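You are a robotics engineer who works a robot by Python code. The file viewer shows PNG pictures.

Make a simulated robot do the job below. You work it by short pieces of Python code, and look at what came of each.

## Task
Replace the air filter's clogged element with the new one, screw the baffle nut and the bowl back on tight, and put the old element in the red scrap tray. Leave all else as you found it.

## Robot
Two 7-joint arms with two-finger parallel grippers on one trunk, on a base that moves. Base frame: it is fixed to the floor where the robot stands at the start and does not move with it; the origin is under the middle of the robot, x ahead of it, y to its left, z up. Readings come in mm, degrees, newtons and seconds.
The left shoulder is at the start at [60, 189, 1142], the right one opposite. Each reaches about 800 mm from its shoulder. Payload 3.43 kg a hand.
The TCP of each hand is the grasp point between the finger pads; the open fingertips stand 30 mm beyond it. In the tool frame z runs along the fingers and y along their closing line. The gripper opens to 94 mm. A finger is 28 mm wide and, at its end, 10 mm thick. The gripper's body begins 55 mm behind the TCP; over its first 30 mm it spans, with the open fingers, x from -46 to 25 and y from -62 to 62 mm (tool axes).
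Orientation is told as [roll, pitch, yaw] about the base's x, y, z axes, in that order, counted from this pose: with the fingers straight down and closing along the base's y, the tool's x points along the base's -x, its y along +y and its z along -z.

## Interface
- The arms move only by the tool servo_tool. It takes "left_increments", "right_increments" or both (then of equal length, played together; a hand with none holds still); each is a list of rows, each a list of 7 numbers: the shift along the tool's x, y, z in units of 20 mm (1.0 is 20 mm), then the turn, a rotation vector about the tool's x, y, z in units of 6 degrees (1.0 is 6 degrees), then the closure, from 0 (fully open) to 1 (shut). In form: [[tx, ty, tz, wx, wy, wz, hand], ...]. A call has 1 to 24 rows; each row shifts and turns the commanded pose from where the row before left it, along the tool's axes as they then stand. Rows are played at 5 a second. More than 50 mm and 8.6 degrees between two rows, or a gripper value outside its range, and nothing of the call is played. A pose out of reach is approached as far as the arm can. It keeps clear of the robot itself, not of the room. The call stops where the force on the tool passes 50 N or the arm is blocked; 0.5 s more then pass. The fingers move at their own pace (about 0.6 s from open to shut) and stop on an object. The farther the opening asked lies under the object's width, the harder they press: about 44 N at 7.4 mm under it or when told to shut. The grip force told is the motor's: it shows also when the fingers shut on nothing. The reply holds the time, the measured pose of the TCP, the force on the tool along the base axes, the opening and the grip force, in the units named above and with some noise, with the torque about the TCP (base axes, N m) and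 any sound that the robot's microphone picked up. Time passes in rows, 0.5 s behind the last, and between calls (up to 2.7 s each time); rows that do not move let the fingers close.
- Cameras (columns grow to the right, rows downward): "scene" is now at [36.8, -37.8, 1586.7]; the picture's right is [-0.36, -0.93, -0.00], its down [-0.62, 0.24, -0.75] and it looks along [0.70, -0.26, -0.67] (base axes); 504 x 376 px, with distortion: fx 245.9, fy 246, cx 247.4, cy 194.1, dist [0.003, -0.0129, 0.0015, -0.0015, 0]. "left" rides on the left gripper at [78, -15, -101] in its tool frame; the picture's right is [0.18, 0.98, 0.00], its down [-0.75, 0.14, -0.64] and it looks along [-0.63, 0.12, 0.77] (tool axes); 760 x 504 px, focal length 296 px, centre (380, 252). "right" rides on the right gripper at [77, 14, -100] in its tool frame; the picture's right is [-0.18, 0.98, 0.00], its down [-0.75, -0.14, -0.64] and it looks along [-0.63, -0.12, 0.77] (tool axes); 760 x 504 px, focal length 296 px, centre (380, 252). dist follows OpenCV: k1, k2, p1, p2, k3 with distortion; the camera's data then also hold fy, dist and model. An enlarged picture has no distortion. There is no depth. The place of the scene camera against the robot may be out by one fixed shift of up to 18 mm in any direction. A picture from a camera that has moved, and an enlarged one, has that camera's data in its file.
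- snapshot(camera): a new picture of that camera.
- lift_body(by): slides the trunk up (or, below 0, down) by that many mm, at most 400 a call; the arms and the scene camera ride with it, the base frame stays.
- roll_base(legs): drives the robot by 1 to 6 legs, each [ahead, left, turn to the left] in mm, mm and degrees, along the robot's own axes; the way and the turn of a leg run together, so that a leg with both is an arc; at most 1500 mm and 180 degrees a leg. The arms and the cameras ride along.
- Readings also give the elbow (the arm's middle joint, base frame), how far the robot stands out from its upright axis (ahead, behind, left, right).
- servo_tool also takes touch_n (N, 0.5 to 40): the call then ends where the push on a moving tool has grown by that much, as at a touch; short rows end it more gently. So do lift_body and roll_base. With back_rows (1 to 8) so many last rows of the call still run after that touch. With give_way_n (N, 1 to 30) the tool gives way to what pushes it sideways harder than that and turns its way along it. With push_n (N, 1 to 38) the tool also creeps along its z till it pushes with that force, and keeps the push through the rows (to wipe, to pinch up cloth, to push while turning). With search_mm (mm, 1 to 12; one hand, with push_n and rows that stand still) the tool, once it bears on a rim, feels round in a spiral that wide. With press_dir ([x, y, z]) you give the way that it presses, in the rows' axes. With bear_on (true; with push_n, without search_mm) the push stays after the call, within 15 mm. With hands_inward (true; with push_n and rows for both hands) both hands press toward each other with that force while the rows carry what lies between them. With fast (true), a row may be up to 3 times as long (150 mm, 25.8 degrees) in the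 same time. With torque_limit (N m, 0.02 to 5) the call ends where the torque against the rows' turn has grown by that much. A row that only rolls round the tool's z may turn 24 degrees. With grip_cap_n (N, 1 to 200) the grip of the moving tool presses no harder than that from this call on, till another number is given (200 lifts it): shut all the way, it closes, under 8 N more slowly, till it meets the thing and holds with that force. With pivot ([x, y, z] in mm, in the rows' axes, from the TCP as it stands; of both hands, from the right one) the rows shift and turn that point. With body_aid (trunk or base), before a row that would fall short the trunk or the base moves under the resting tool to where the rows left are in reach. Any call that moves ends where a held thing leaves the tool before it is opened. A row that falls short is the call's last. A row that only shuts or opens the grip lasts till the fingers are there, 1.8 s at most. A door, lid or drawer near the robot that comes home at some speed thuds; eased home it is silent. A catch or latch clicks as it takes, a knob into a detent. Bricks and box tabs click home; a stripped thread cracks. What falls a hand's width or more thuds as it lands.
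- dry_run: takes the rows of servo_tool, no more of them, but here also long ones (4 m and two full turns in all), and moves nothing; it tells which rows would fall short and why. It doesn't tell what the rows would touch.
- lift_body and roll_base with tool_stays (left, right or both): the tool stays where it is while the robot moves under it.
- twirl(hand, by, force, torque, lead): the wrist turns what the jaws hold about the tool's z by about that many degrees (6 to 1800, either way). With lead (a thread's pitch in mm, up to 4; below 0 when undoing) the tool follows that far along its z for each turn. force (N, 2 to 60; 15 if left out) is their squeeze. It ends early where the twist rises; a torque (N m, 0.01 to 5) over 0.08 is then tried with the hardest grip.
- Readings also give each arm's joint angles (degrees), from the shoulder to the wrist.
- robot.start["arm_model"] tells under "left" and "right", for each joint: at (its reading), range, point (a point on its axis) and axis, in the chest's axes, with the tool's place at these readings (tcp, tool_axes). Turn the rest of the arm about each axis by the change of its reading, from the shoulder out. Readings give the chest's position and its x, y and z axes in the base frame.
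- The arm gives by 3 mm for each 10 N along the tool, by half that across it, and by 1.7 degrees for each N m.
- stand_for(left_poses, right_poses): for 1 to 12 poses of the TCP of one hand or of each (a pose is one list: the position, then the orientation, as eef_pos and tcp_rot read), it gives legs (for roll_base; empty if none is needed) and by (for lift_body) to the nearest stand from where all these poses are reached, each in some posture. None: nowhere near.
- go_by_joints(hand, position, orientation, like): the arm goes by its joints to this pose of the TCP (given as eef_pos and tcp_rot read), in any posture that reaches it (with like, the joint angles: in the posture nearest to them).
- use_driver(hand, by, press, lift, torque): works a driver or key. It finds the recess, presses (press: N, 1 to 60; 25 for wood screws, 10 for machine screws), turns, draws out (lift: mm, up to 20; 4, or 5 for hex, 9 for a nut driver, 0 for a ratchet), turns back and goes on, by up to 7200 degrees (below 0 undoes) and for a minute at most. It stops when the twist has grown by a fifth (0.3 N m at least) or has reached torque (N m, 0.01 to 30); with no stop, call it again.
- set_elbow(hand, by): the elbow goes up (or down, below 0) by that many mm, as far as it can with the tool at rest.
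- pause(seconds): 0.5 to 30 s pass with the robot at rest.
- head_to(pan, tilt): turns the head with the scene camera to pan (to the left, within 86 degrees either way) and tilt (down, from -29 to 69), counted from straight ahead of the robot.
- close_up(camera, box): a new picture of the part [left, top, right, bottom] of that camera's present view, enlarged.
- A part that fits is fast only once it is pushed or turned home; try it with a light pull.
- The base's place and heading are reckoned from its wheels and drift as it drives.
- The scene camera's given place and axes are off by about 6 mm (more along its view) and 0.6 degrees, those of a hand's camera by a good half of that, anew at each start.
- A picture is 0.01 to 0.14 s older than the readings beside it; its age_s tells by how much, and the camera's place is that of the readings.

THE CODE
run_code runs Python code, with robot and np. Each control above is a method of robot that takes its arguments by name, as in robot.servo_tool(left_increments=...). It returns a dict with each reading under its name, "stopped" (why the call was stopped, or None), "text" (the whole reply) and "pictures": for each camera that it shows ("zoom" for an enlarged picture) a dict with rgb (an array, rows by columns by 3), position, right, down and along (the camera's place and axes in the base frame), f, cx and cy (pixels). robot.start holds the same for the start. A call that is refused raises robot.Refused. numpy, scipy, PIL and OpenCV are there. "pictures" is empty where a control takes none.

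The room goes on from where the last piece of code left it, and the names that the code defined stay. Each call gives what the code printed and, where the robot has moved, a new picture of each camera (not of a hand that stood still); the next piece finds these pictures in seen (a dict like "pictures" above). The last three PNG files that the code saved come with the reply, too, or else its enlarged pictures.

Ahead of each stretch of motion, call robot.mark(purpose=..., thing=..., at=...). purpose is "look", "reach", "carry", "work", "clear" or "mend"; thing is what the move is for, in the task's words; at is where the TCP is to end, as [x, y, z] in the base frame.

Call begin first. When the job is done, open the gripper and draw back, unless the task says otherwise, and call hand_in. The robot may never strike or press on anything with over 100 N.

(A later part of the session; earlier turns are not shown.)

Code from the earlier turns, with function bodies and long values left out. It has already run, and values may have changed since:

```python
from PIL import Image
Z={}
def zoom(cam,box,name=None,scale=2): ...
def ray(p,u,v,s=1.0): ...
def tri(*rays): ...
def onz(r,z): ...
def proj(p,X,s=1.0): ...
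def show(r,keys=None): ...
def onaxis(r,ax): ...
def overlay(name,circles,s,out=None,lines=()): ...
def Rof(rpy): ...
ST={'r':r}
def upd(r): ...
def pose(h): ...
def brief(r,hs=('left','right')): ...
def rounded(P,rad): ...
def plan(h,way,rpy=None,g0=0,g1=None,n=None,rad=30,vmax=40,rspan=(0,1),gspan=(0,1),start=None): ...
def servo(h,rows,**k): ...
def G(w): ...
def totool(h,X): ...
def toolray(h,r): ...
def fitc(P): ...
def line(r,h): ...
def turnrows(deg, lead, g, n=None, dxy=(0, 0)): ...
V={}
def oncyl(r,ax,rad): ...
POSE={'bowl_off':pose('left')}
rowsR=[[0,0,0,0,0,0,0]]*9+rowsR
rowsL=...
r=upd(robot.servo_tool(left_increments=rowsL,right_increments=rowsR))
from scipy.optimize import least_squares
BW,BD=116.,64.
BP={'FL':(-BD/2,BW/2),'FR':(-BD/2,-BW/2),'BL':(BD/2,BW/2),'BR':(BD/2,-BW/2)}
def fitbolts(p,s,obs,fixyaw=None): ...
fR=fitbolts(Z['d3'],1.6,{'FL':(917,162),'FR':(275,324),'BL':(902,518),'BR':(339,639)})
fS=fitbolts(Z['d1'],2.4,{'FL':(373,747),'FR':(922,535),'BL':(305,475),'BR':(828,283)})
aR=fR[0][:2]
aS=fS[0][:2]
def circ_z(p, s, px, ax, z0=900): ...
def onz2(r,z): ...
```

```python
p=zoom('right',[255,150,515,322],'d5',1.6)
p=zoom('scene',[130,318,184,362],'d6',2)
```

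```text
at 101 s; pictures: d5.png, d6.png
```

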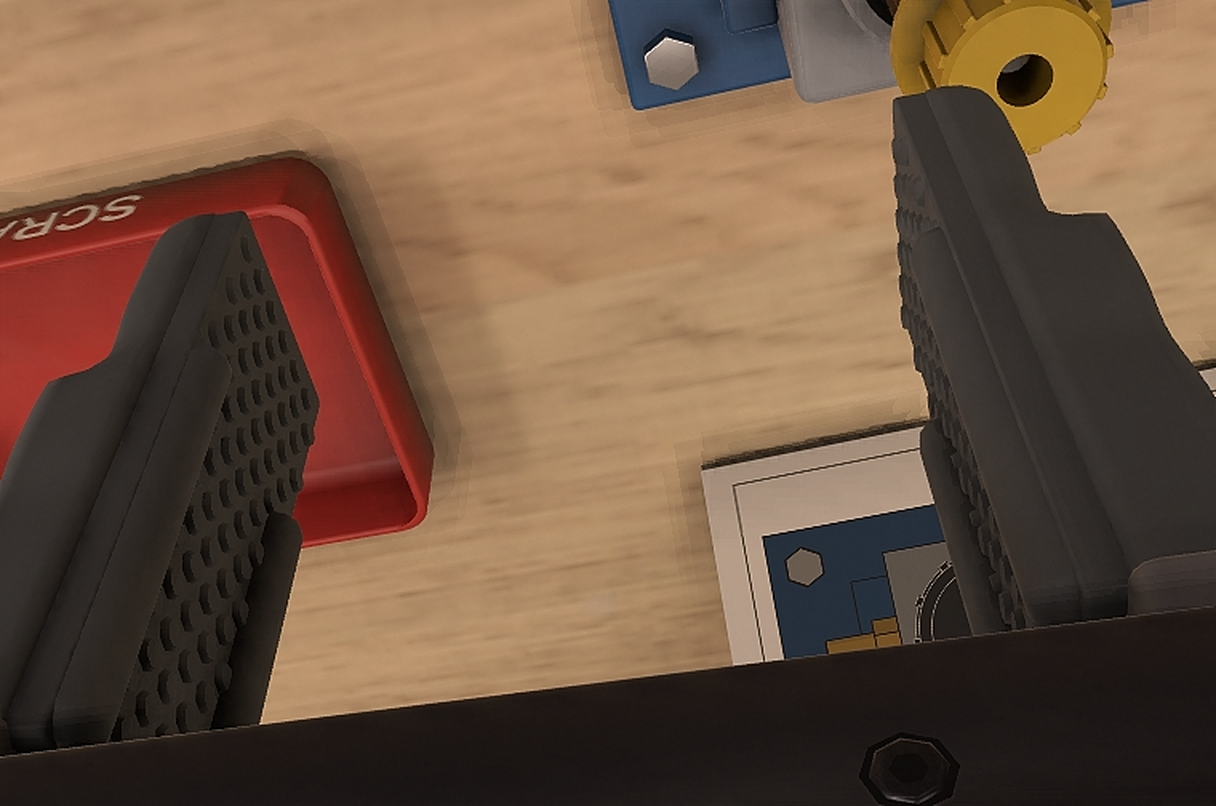

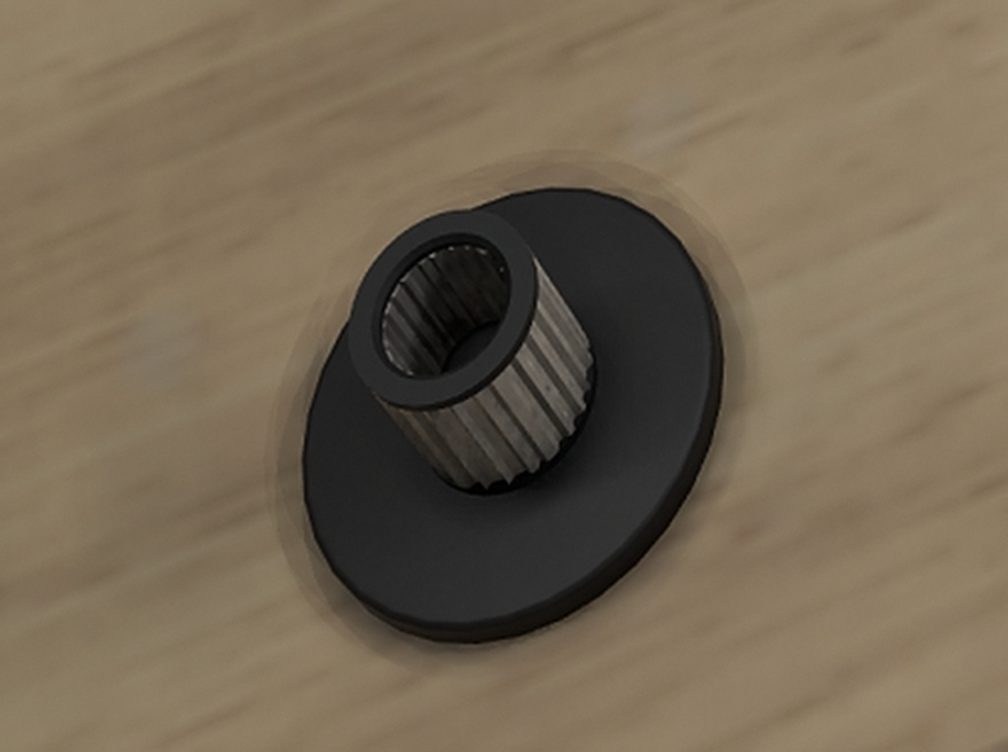

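```python
for q in [(244,212),(895,98),(319,405),(903,318)]:
    print(q,onz(toolray('right',ray(Z['d5'],*q,1.6)),30))
print(toolray('right',ray(Z['d5'],600,400,1.6)))
# the four housing screws, the same on both hands
def screws(cam,qs):
    out=[]
    for q in qs:
        p=robot.close_up(camera=cam,box=[q[0]-45,q[1]-30,q[0]+45,q[1]+30])['pictures']['zoom']; out.append(p)
    return out
sr=screws('right',[(210,342),(275,334),(449,314),(529,305)])
sl=screws('left',[(200,319),(295,329),(501,352),(575,359)])
im=Image.new('RGB',(1520,504))
for i,p in enumerate(sr+sl):
    a=Image.fromarray(p['rgb']).resize((380,252),Image.LANCZOS)
    a=a.point(lambda v:min(255,v*2.5))
    im.paste(a,((i%4)*380,(i//4)*252))
im.save('screws.png')
```

```text
(244, 212) [ 14.  -34.2  30. ]
(895, 98) [14.3 34.1 30. ]
(319, 405) [-11.9 -34.1  30. ]
(903, 318) [-12.2  33.8  30. ]
(array([  78.65188091,   14.72554341, -100.5       ]), array([-0.5891192 , -0.09974806,  0.80186588]))
at 101 s; pictures: screws.png
```

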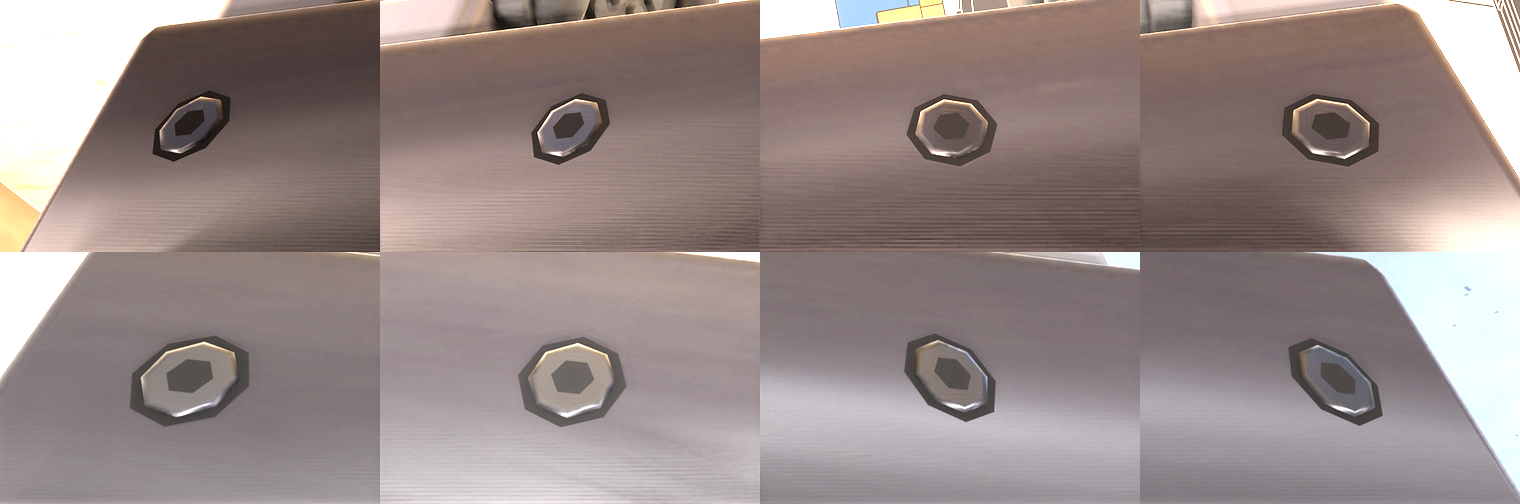

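```python
DEL={'right':np.array([2.6,0,-6.1]),'left':np.array([-2.55,-0.3,2.6])}
def hz(h,box,name,scale=1.6):
    p=dict(zoom(h,box,name,scale)); p['position']=p['position']+Rof(pose(h)[1])@DEL[h]; Z[name]=p; return p
AX=np.array([734.6,-358.4])
rows=plan('right',[[*AX,975],[*AX,937]],[0,0,0],G(70),G(44),rad=25,vmax=22,gspan=(0.1,0.8))
rows+=[[0,0,0,0,0,0,G(44)]]
robot.mark(purpose='reach',thing='baffle nut',at=[*AX,937])
r=servo('right',rows)
p=hz('right',[290,60,470,240],'e1')
```

```text
t 103.4 stopped: None
right pos [734.0, -358.1, 939.7] rot [-0.1, 0.1, 0.2] F [0.5, -0.1, 0.4] T [0.01, -0.02, 0.02] open 44.1 grip 0.1 q [-17.3, 34.9, 22.0, 84.2, -0.1, 39.0, 17.2]
  > right joints allow a turn about the tool's z of: [150.0, -190.0]
at 103 s; pictures: scene, right, e1.png
```

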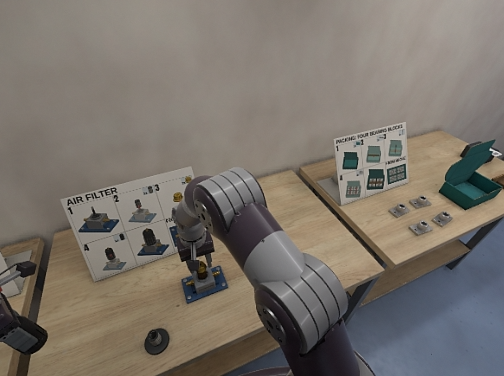

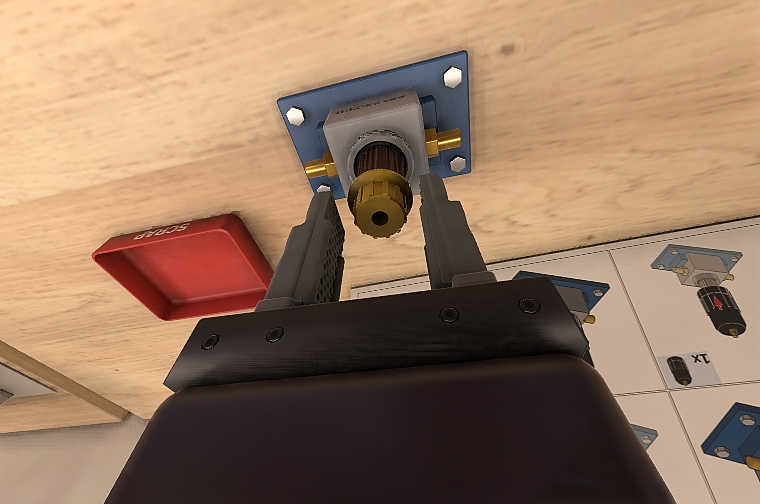

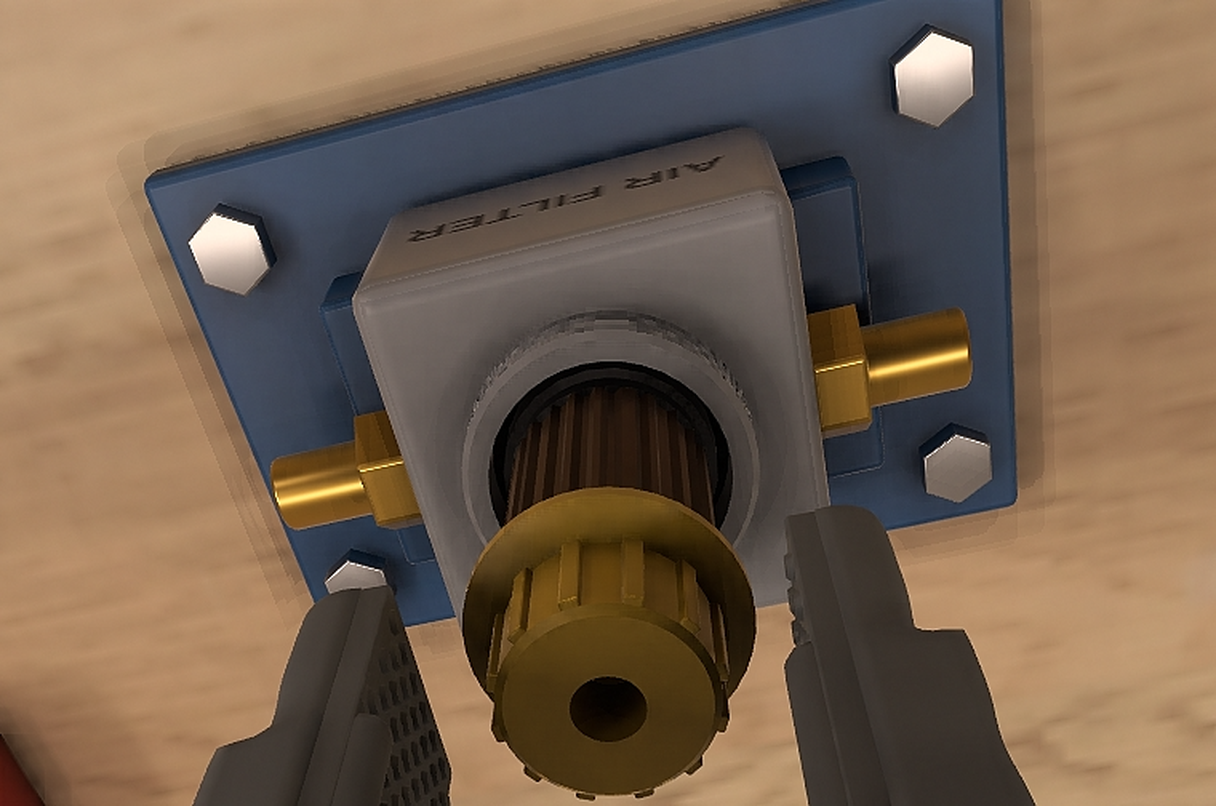

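```python
f=fitbolts(Z['e1'],1.6,{'FL':(934,79),'FR':(228,253),'BL':(957,467)});print(f, 'TCP',pose('right'))
a=f[0][:2]
print('nut top',onaxis(ray(Z['e1'],608,709,1.6),a))
print('flange top',circ_z(Z['e1'],1.6,[(463,620),(490,548),(550,507),(610,497),(690,516),(740,572),(755,630),(740,680),(480,685)],a))
print('knob top',circ_z(Z['e1'],1.6,[(501,708),(535,645),(610,619),(685,648),(715,710),(680,772),(610,794),(540,772)],a))
for z in (918,920,922): print(z,fitc([onz2(ray(Z['e1'],*q,1.6),z) for q in [(501,708),(535,645),(610,619),(685,648),(715,710),(680,772),(610,794),(540,772)]]))
print('tips',[onz(toolray('right',ray(Z['e1'],*q,1.6)),30) for q in [(390,586),(786,517),(451,775)]])
print(ST['r']['chest position'],ST['r']['trunk travel left (down, up)'])
```

```text
(array([ 735.94, -357.7 ,  811.18,    2.4 ]), array([ 0.1, -0.4,  0.2,  0.1, -0.3,  0.3])) TCP (array([ 734. , -358.1,  939.7]), array([-0.1,  0.1,  0.2]))
nut top (array([ 735.9, -357.9,  919.6]), array([0.2, 0.2]))
flange top (array([902.93,  17.74]), array([ 0.35,  0.4 ,  0.12, -0.12,  0.  , -0.51, -0.28, -0.33,  0.36]))
knob top (array([920.07,  11.74]), array([ 0.66,  0.15, -0.04, -0.38, -0.17, -0.18, -0.13,  0.09]))
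918 (array([ 737.22, -358.3 ]), 11.94, array([ 0.3 , -0.1 , -0.04, -0.13,  0.18,  0.07, -0.13, -0.16]))
920 (array([ 735.92, -358.06]), 11.75, array([ 0.3 , -0.1 , -0.04, -0.13,  0.18,  0.07, -0.13, -0.16]))
922 (array([ 734.62, -357.82]), 11.56, array([ 0.29, -0.1 , -0.04, -0.13,  0.18,  0.07, -0.13, -0.15]))
tips [array([ 12.4, -22.4,  30. ]), array([12.7, 22.5, 30. ]), array([-14.5, -22.4,  30. ])]
[256.0, -300.9, 1144.6] [-717.0, 273.0]
at 103 s; pictures: none, as the robot has not moved
```

```python
robot.mark(purpose='work',thing='baffle nut',at=[734.7,-358,936])
rows=[[-0.035,0.01,0.175,0,0,0,G(38)],[0,0,0,0,0,0,1],[0,0,0,0,0,0,1]]
r=upd(robot.servo_tool(right_increments=rows)); line(r,'right')
V['nut_grip0']=hz('right',[290,60,470,240],'f0'); POSE['nut_grip0']=pose('right')
peak=0
for i in range(4):
    r=upd(robot.servo_tool(right_increments=[[0,0,0,0,0,-0.25 if i<3 else -0.75,1]])); line(r,'right')
p=hz('right',[290,60,470,240],'f1')
```

```text
104.3 None pos [734.7, -357.1, 936.6] rot [0.0, 0.1, 0.2] F [-2.3, 0.2, 4.8] T [0.01, 0.06, 0.01] o 26.6 g 43.8
104.8 None pos [734.7, -357.1, 936.6] rot [0.0, 0.1, 1.3] F [-0.9, -0.4, 7.1] T [0.02, 0.01, -0.12] o 26.6 g 43.6
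105.3 None pos [734.7, -357.1, 936.6] rot [0.0, 0.1, 2.7] F [-0.8, -1.3, 5.2] T [0.0, -0.01, -0.14] o 26.6 g 43.2
105.7 None pos [734.7, -357.1, 936.6] rot [0.0, 0.1, 4.3] F [0.2, -0.4, 6.5] T [0.03, 0.06, -0.13] o 26.6 g 44.4
106.3 None pos [734.7, -357.0, 936.6] rot [0.0, 0.1, 8.8] F [-0.5, -0.3, 7.4] T [0.03, 0.08, -0.13] o 26.6 g 43.8
at 106 s; pictures: scene, right, f0.png, f1.png
```

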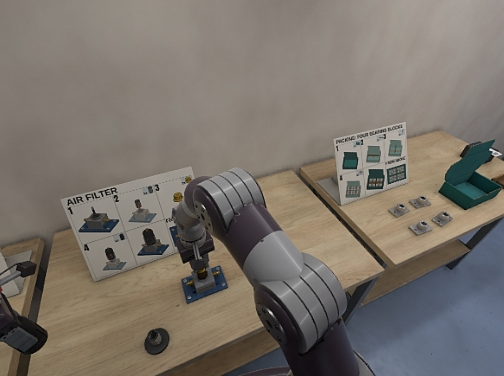

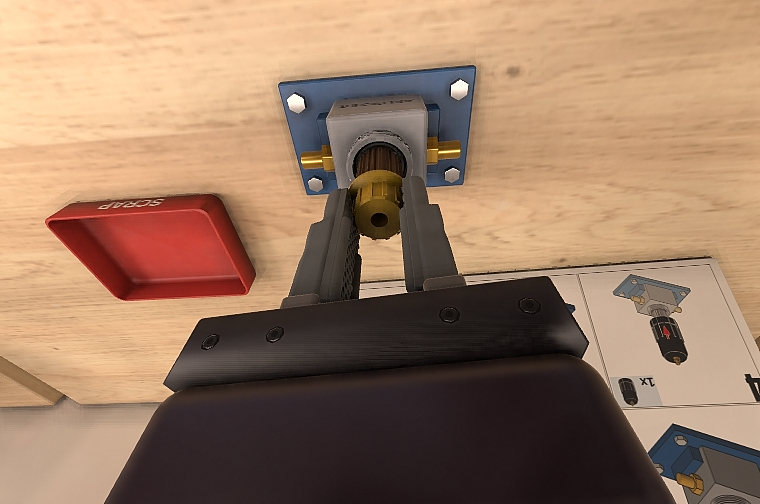

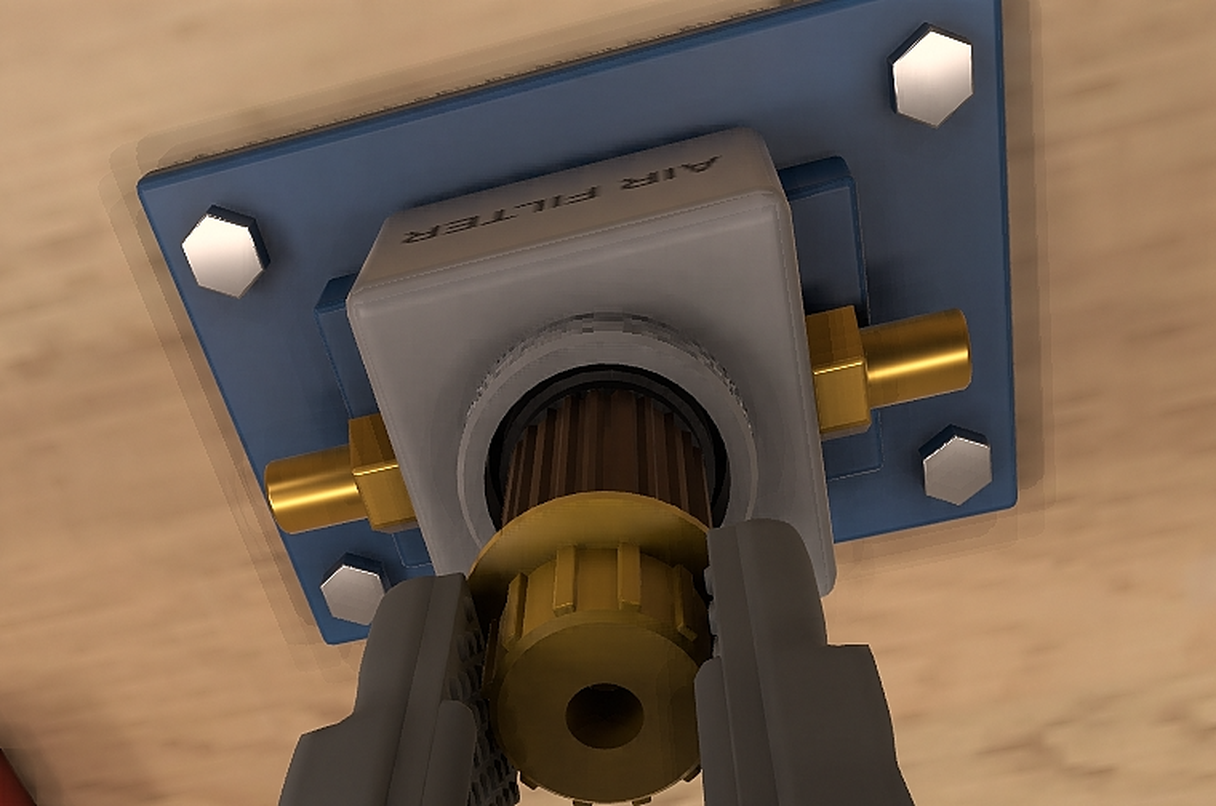

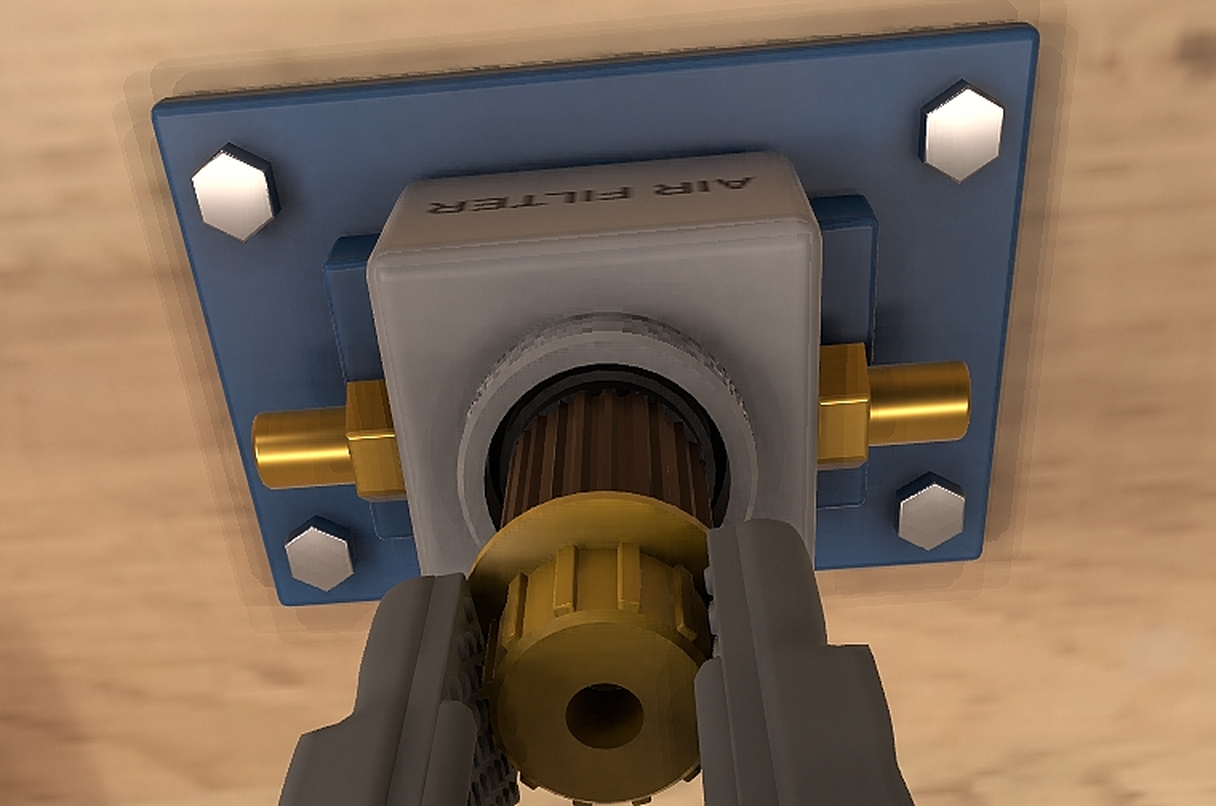

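```python
r=upd(robot.twirl(hand='right',by=-1800,force=25,lead=-1.25)); brief(r,('right',))
p=hz('right',[290,60,470,240],'f2')
```

```text
t 176.6 stopped: None
right pos [735.7, -356.5, 940.8] rot [0.2, 0.3, 169.6] F [0.4, -0.3, -0.5] T [0.0, 0.02, 0.03] open 41.8 grip 0.1 q [-17.4, 32.2, 26.7, 81.1, -0.4, 39.8, -151.7]
  > fingers rolled: -1060.0
  > strokes: 7
at 177 s; pictures: scene, right, f2.png
```

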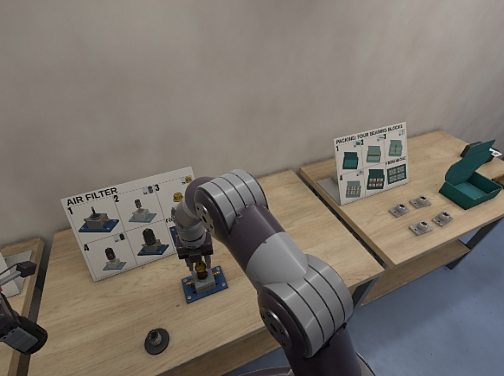

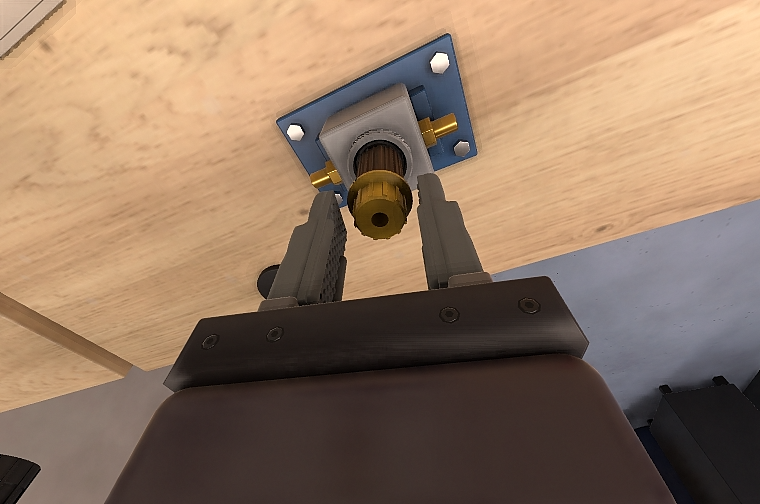

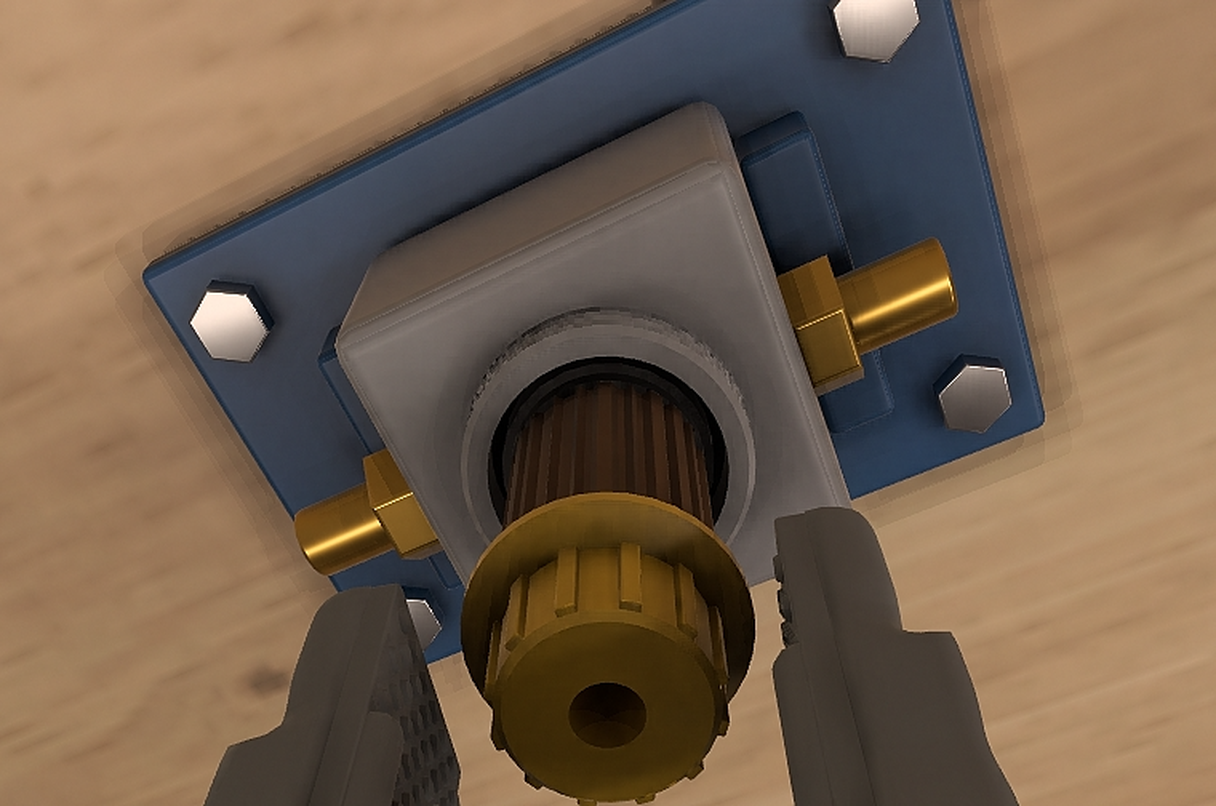

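```python
r=upd(robot.twirl(hand='right',by=-1440,force=25,lead=-1.25)); brief(r,('right',))
p=hz('right',[290,60,470,240],'f3')
```

```text
t 192.3 stopped: it has come off its thread and is still held
right pos [733.5, -357.3, 945.6] rot [0.2, -0.2, 169.5] F [0.2, 1.2, -0.1] T [0.02, 0.0, -0.01] open 26.7 grip 26.3 q [-17.4, 31.6, 26.6, 80.9, -0.2, 41.0, -151.8]
  > fingers rolled: -180.0
  > strokes: 2
  > stopped: it has come off its thread and is still held
at 192 s; pictures: scene, right, f3.png
```

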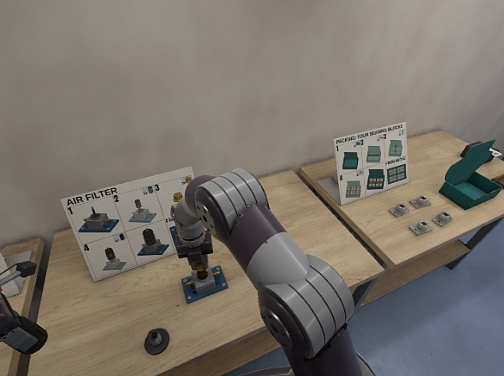

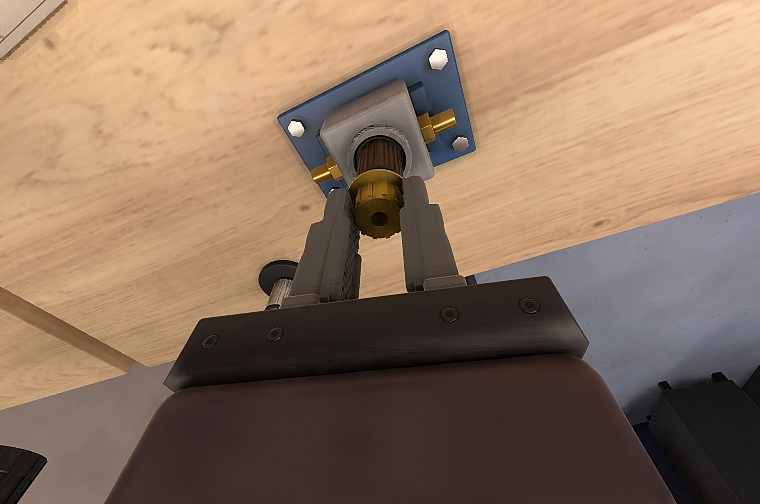

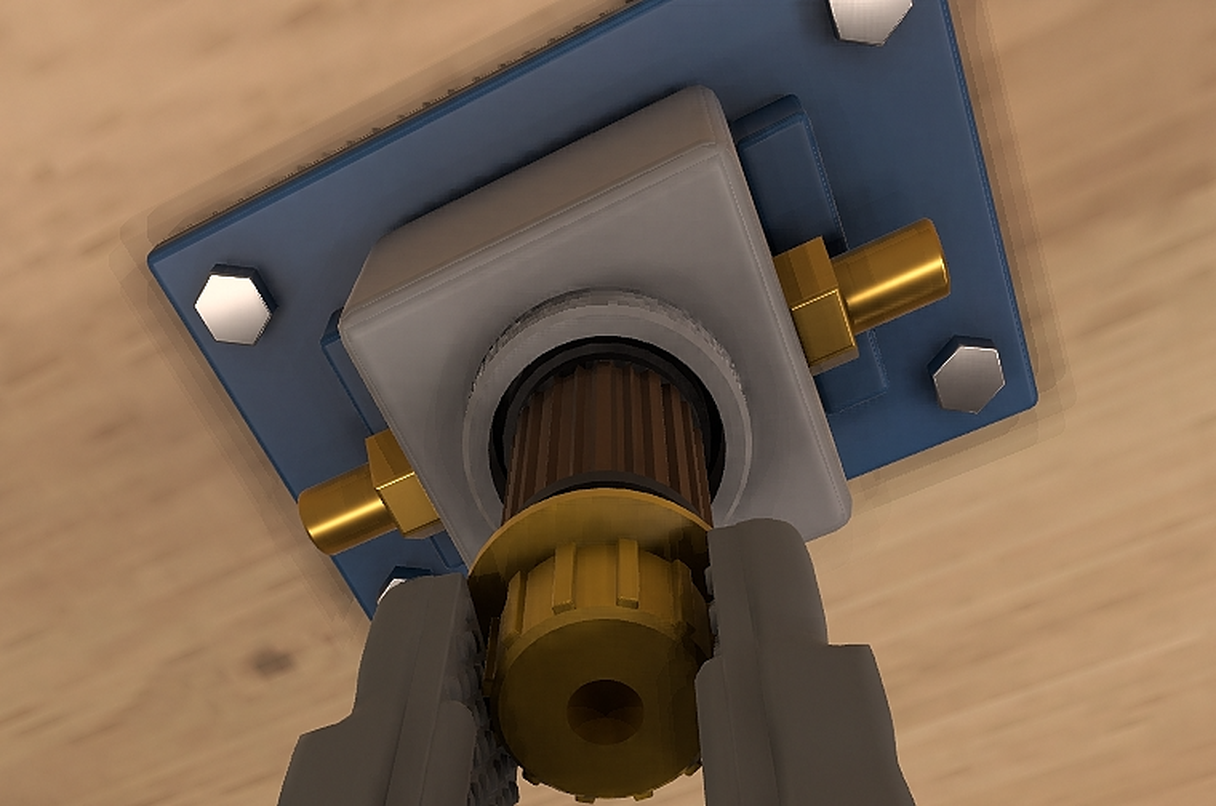

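```python
POSE['nut_off']=pose('right'); V['nut_off']=Z['f3']; V['nut_off_full']=seen['right']
NP=np.array([640.,-440.])
p0,e0=pose('right')
g=1.0
rows=plan('right',[[p0[0],p0[1],985],[*NP,945],[*NP,843]],[0,0,160],g,g,rad=25,vmax=28,rspan=(0.2,0.8))
print(len(rows),robot.dry_run(right_increments=rows)['text'])
robot.mark(purpose='carry',thing='baffle nut',at=[*NP,833])
r=servo('right',rows)
r=servo('right',[[0,0,0.1,0,0,0,g]]*10,touch_n=2.5)
p=hz('right',[290,60,470,240],'g1')
```

```text
14 every row is in reach
t 195.4 stopped: None
right pos [640.6, -439.9, 843.7] rot [0.2, 0.2, 160.0] F [0.9, -0.3, 0.7] T [0.06, -0.01, 0.0] open 26.6 grip 43.2 q [-8.6, 27.5, 43.2, 96.4, -1.1, 12.7, -150.2]
  > right joints allow a turn about the tool's z of: [320.0, -20.0]
t 197.2 stopped: stopped in row 6 (right hand): the force on the tool changed by as much as was asked; the commanded pose now lies on the row's line, as far along as the tool got
right pos [640.4, -440.0, 836.4] rot [0.2, 0.2, 160.0] F [-0.1, 0.0, 0.4] T [-0.01, 0.02, -0.01] open 26.6 grip 43.1 q [-8.7, 28.8, 43.6, 95.6, -1.1, 11.8, -150.1]
  > right joints allow a turn about the tool's z of: [320.0, -20.0]
  > stopped in row 6 (right hand): the force on the tool changed by as much as was asked; the commanded pose now lies on the row's line, as far along as the tool got
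at 197 s; pictures: scene, right, g1.png
```

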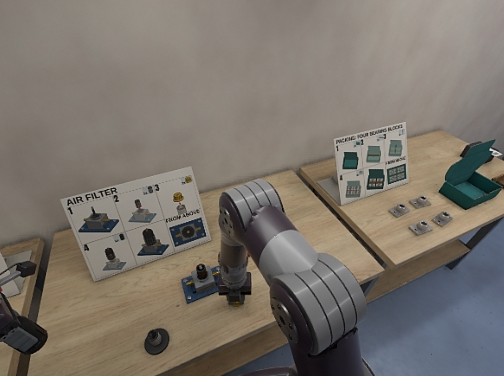

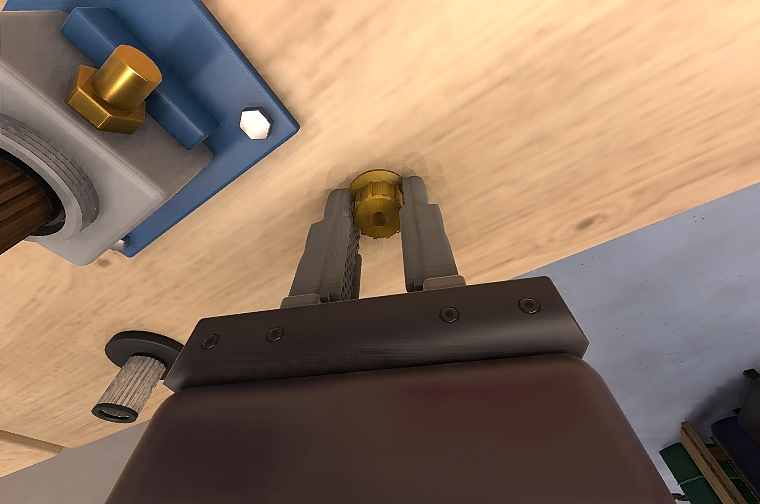

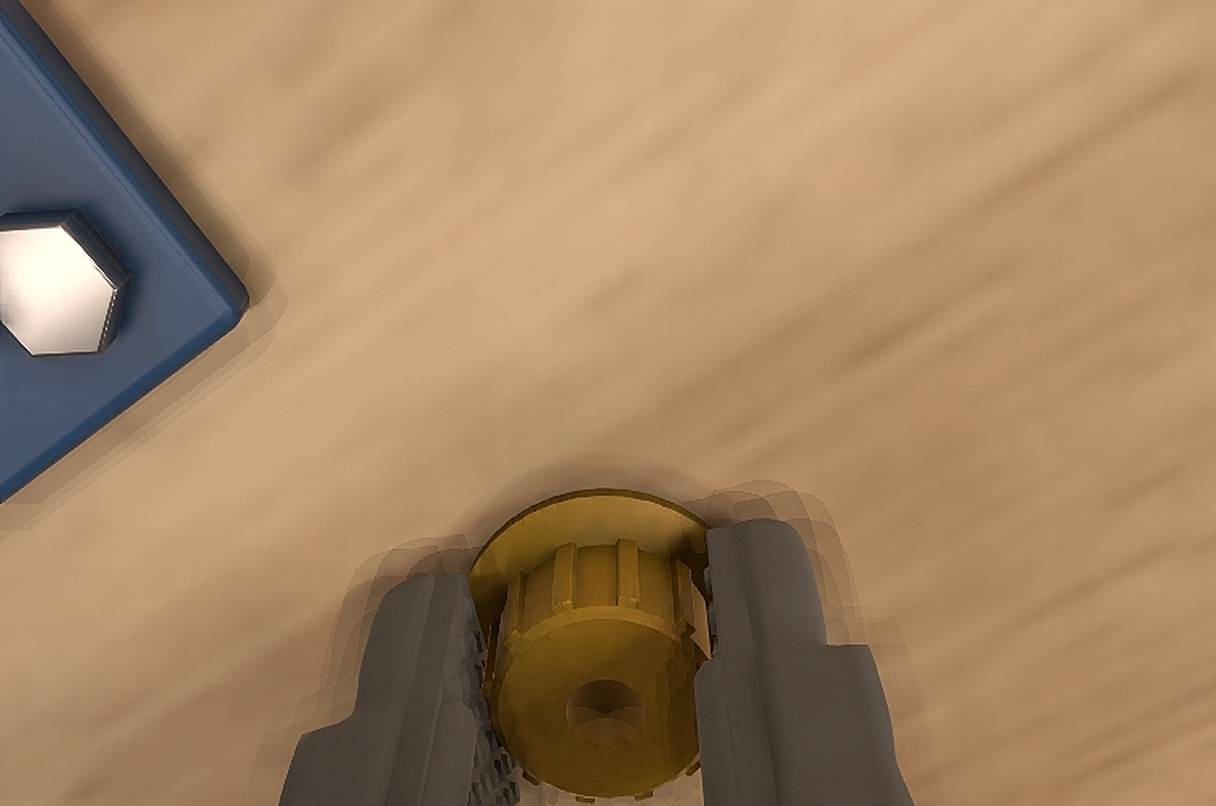

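```python
POSE['nut_down']=pose('right'); V['nut_down']=Z['g1']; V['nut_down_full']=seen['right']
print('bolt',onz(ray(Z['g1'],55,290,1.6),811.3))
c=onz(ray(Z['g1'],236,314,1.6),805.3);print('plate corner top',c)
print('plate corner bottom',onaxis(ray(Z['g1'],249,300,1.6),c[:2]))
p=zoom('scene',[172,252,236,308],'h1',2.4)
p=hz('right',[70,315,210,435],'h2',1.4)
p=zoom('scene',[215,270,260,315],'h3',2)
```

```text
bolt [ 703.4 -414.7  811.3]
plate corner top [ 692.3 -425.5  805.3]
plate corner bottom (array([ 692.1, -425.6,  800.2]), array([0.2, 0.2]))
at 197 s; pictures: h1.png, h2.png, h3.png
```

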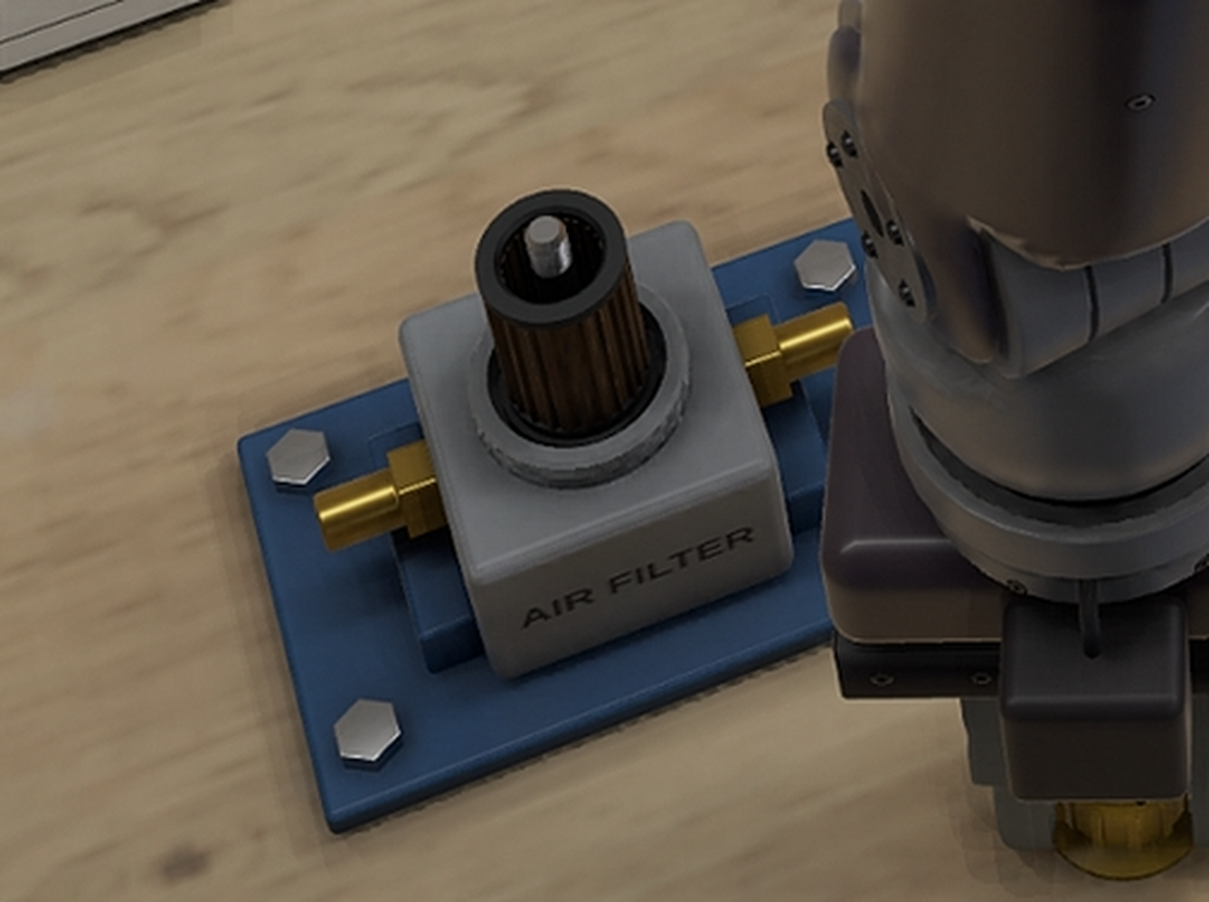

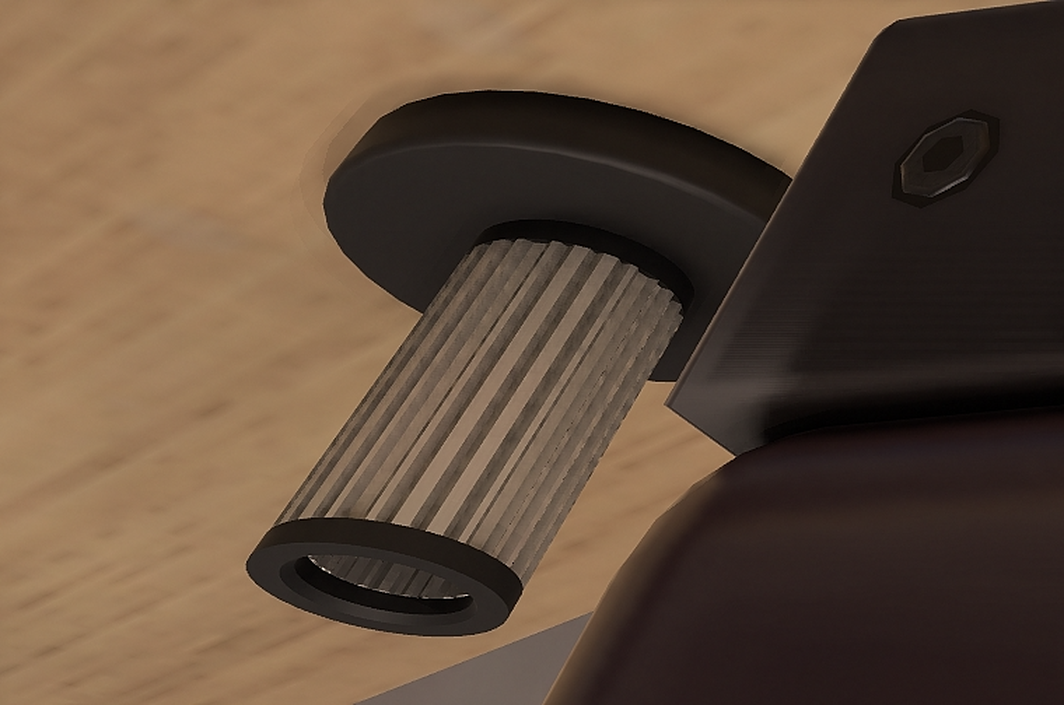

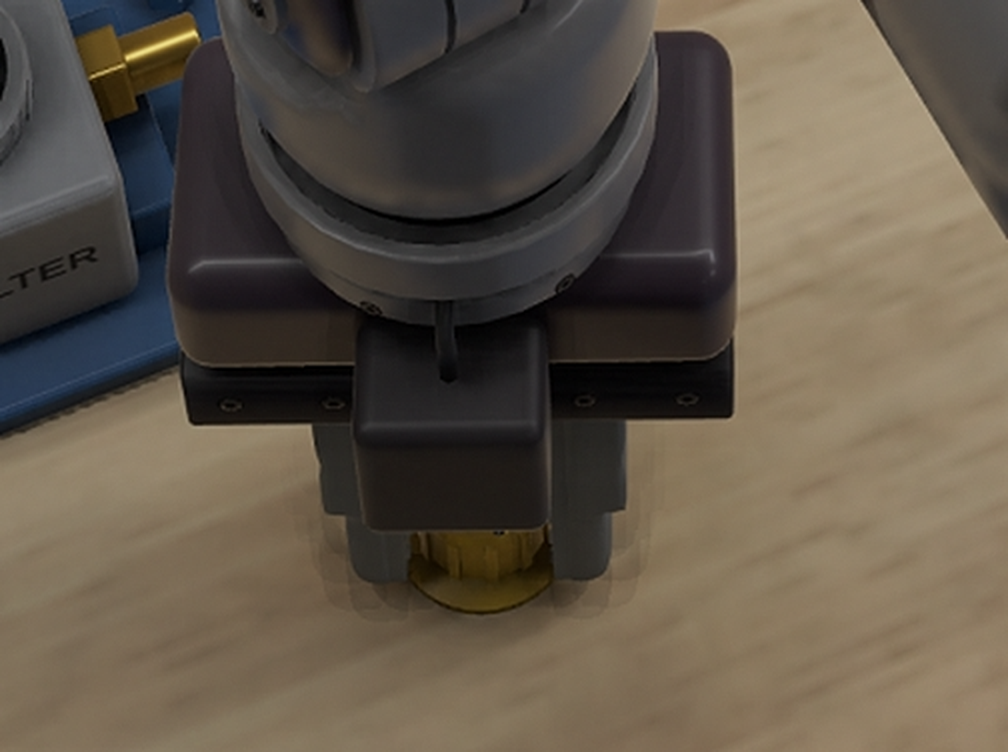

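```python
fS=fitbolts(Z['h1'],2.4,{'FL':(367,729),'BL':(298,457),'BR':(825,265)});print('S',fS)
aS=fS[0][:2]; dS=np.array([734.5,-357.6,811.3])-fS[0][:3]; print('scene shift',dS)
print('elem top',circ_z(Z['h1'],2.4,[(475,265),(495,305),(545,320),(600,297),(626,245),(605,203),(555,189),(500,213)],aS)[0]+[dS[2],0])
print('elem bore',circ_z(Z['h1'],2.4,[(494,262),(545,303),(607,247),(555,207)],aS)[0]+[dS[2],0])
print('stud top',onaxis(ray(Z['h1'],546,233,2.4),aS)[0]+dS)
fS0=fitbolts(Z['d1'],2.4,{'FL':(373,747),'FR':(922,535),'BL':(305,475),'BR':(828,283)})
d0=np.array([734.5,-357.6,811.3])-fS0[0][:3]
ps=dict(Z['d6']); ps['position']=ps['position']+d0
print('new top',tri(ray(ps,445,304,2),ray(Z['h2'],378,588,1.4)))
for z in (806,808,810): print(z,'disc',fitc([onz2(ray(ps,*q,2),z) for q in [(304,470),(330,570),(400,618),(480,622),(580,570),(670,475),(712,370),(690,260),(620,200),(550,188),(320,380)]]))
print('disc via right',fitc([onz2(ray(Z['h2'],*q,1.4),800) for q in [(385,113),(430,96),(490,90),(580,99),(680,125),(770,165)]]))
for z in (852,855,858): print(z,'top',fitc([onz2(ray(ps,*q,2),z) for q in [(350,340),(372,387),(420,403),(490,370),(533,290),(515,230),(465,209),(385,250)]]),fitc([onz2(ray(Z['h2'],*q,1.4),z) for q in [(246,567),(280,601),(360,627),(450,636),(508,615),(470,575),(390,550),(300,540)]]))
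pt=dict(Z['d3']); 
A=dict(Z['a1']); fa=fitbolts(Z['a1'],2,{'FL':(310,620),'FR':(757,447),'BL':(255,398),'BR':(682,241)}); da=np.array([734.5,-357.6,811.3])-fa[0][:3]
print(da)
```

```text
S (array([ 738.4 , -349.71,  813.59,    2.32]), array([ 0.3,  0.7,  0.1, -0.9, -0.4,  0.2]))
scene shift [-3.9  -7.89 -2.29]
elem top [900.66  14.42]
elem bore [900.3   10.71]
stud top [ 734.5  -357.29  907.91]
new top (array([ 609.4, -190. ,  849.9]), array([0.2, 0.2]))
806 disc (array([ 609.88, -189.39]), 33.13, array([-0.23,  0.77,  0.5 ,  0.24, -1.26, -0.55,  0.81,  0.39, -0.11,
       -0.1 , -0.52]))
808 disc (array([ 609.06, -189.78]), 33.04, array([-0.23,  0.77,  0.5 ,  0.24, -1.25, -0.55,  0.81,  0.39, -0.11,
       -0.1 , -0.52]))
810 disc (array([ 608.25, -190.18]), 32.96, array([-0.23,  0.77,  0.49,  0.24, -1.25, -0.55,  0.8 ,  0.39, -0.11,
       -0.1 , -0.52]))
disc via right (array([ 609.35, -191.65]), 33.87, array([-0.13,  0.11,  0.18, -0.13, -0.14,  0.11]))
852 top (array([ 608.72, -189.84]), 14.27, array([ 0.01,  0.03,  0.06, -0.12,  0.06, -0.05,  0.09, -0.1 ])) (array([ 611.22, -196.38]), 14.21, array([-0.28,  0.22,  0.02, -0.08, -0.07,  0.17, -0.17,  0.17]))
855 top (array([ 607.42, -190.46]), 14.21, array([ 0.01,  0.03,  0.06, -0.12,  0.06, -0.05,  0.09, -0.1 ])) (array([ 614.53, -205.81]), 13.74, array([-0.27,  0.21,  0.02, -0.07, -0.06,  0.16, -0.16,  0.17]))
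858 top (array([ 606.12, -191.09]), 14.15, array([ 0.01,  0.03,  0.06, -0.12,  0.06, -0.05,  0.09, -0.1 ])) (array([ 617.84, -215.25]), 13.26, array([-0.26,  0.2 ,  0.02, -0.07, -0.06,  0.16, -0.16,  0.16]))
[-2.78 -7.81 -3.08]
at 197 s; pictures: none, as the robot has not moved
```

```python
AX=np.array([734.5,-357.5])
robot.mark(purpose='reach',thing='old element',at=[*AX,903])
p0,e0=pose('right')
go=G(48)
rows=[[0,0,0,0,0,0,go],[0,0,0,0,0,0,go]]
rows+=plan('right',[[p0[0],p0[1],900],[p0[0]+25,p0[1]+20,965],[*AX,965],[*AX,903]],[0,0,160],go,go,rad=25,vmax=28)
rows+=[[0,0,0,0,0,0,go]]
print(len(rows),robot.dry_run(right_increments=rows)['text'])
r=servo('right',rows)
p=hz('right',[290,60,470,280],'i1')
```

```text
18 every row is in reach
t 201.4 stopped: None
right pos [736.5, -358.5, 902.1] rot [-0.2, 0.0, 160.0] F [-0.1, 0.6, 0.3] T [-0.02, -0.02, 0.01] open 48.4 grip 0.1 q [-17.1, 36.5, 28.8, 79.2, 0.4, 35.3, -143.0]
  > right joints allow a turn about the tool's z of: [310.0, -30.0]
at 201 s; pictures: scene, right, i1.png
```

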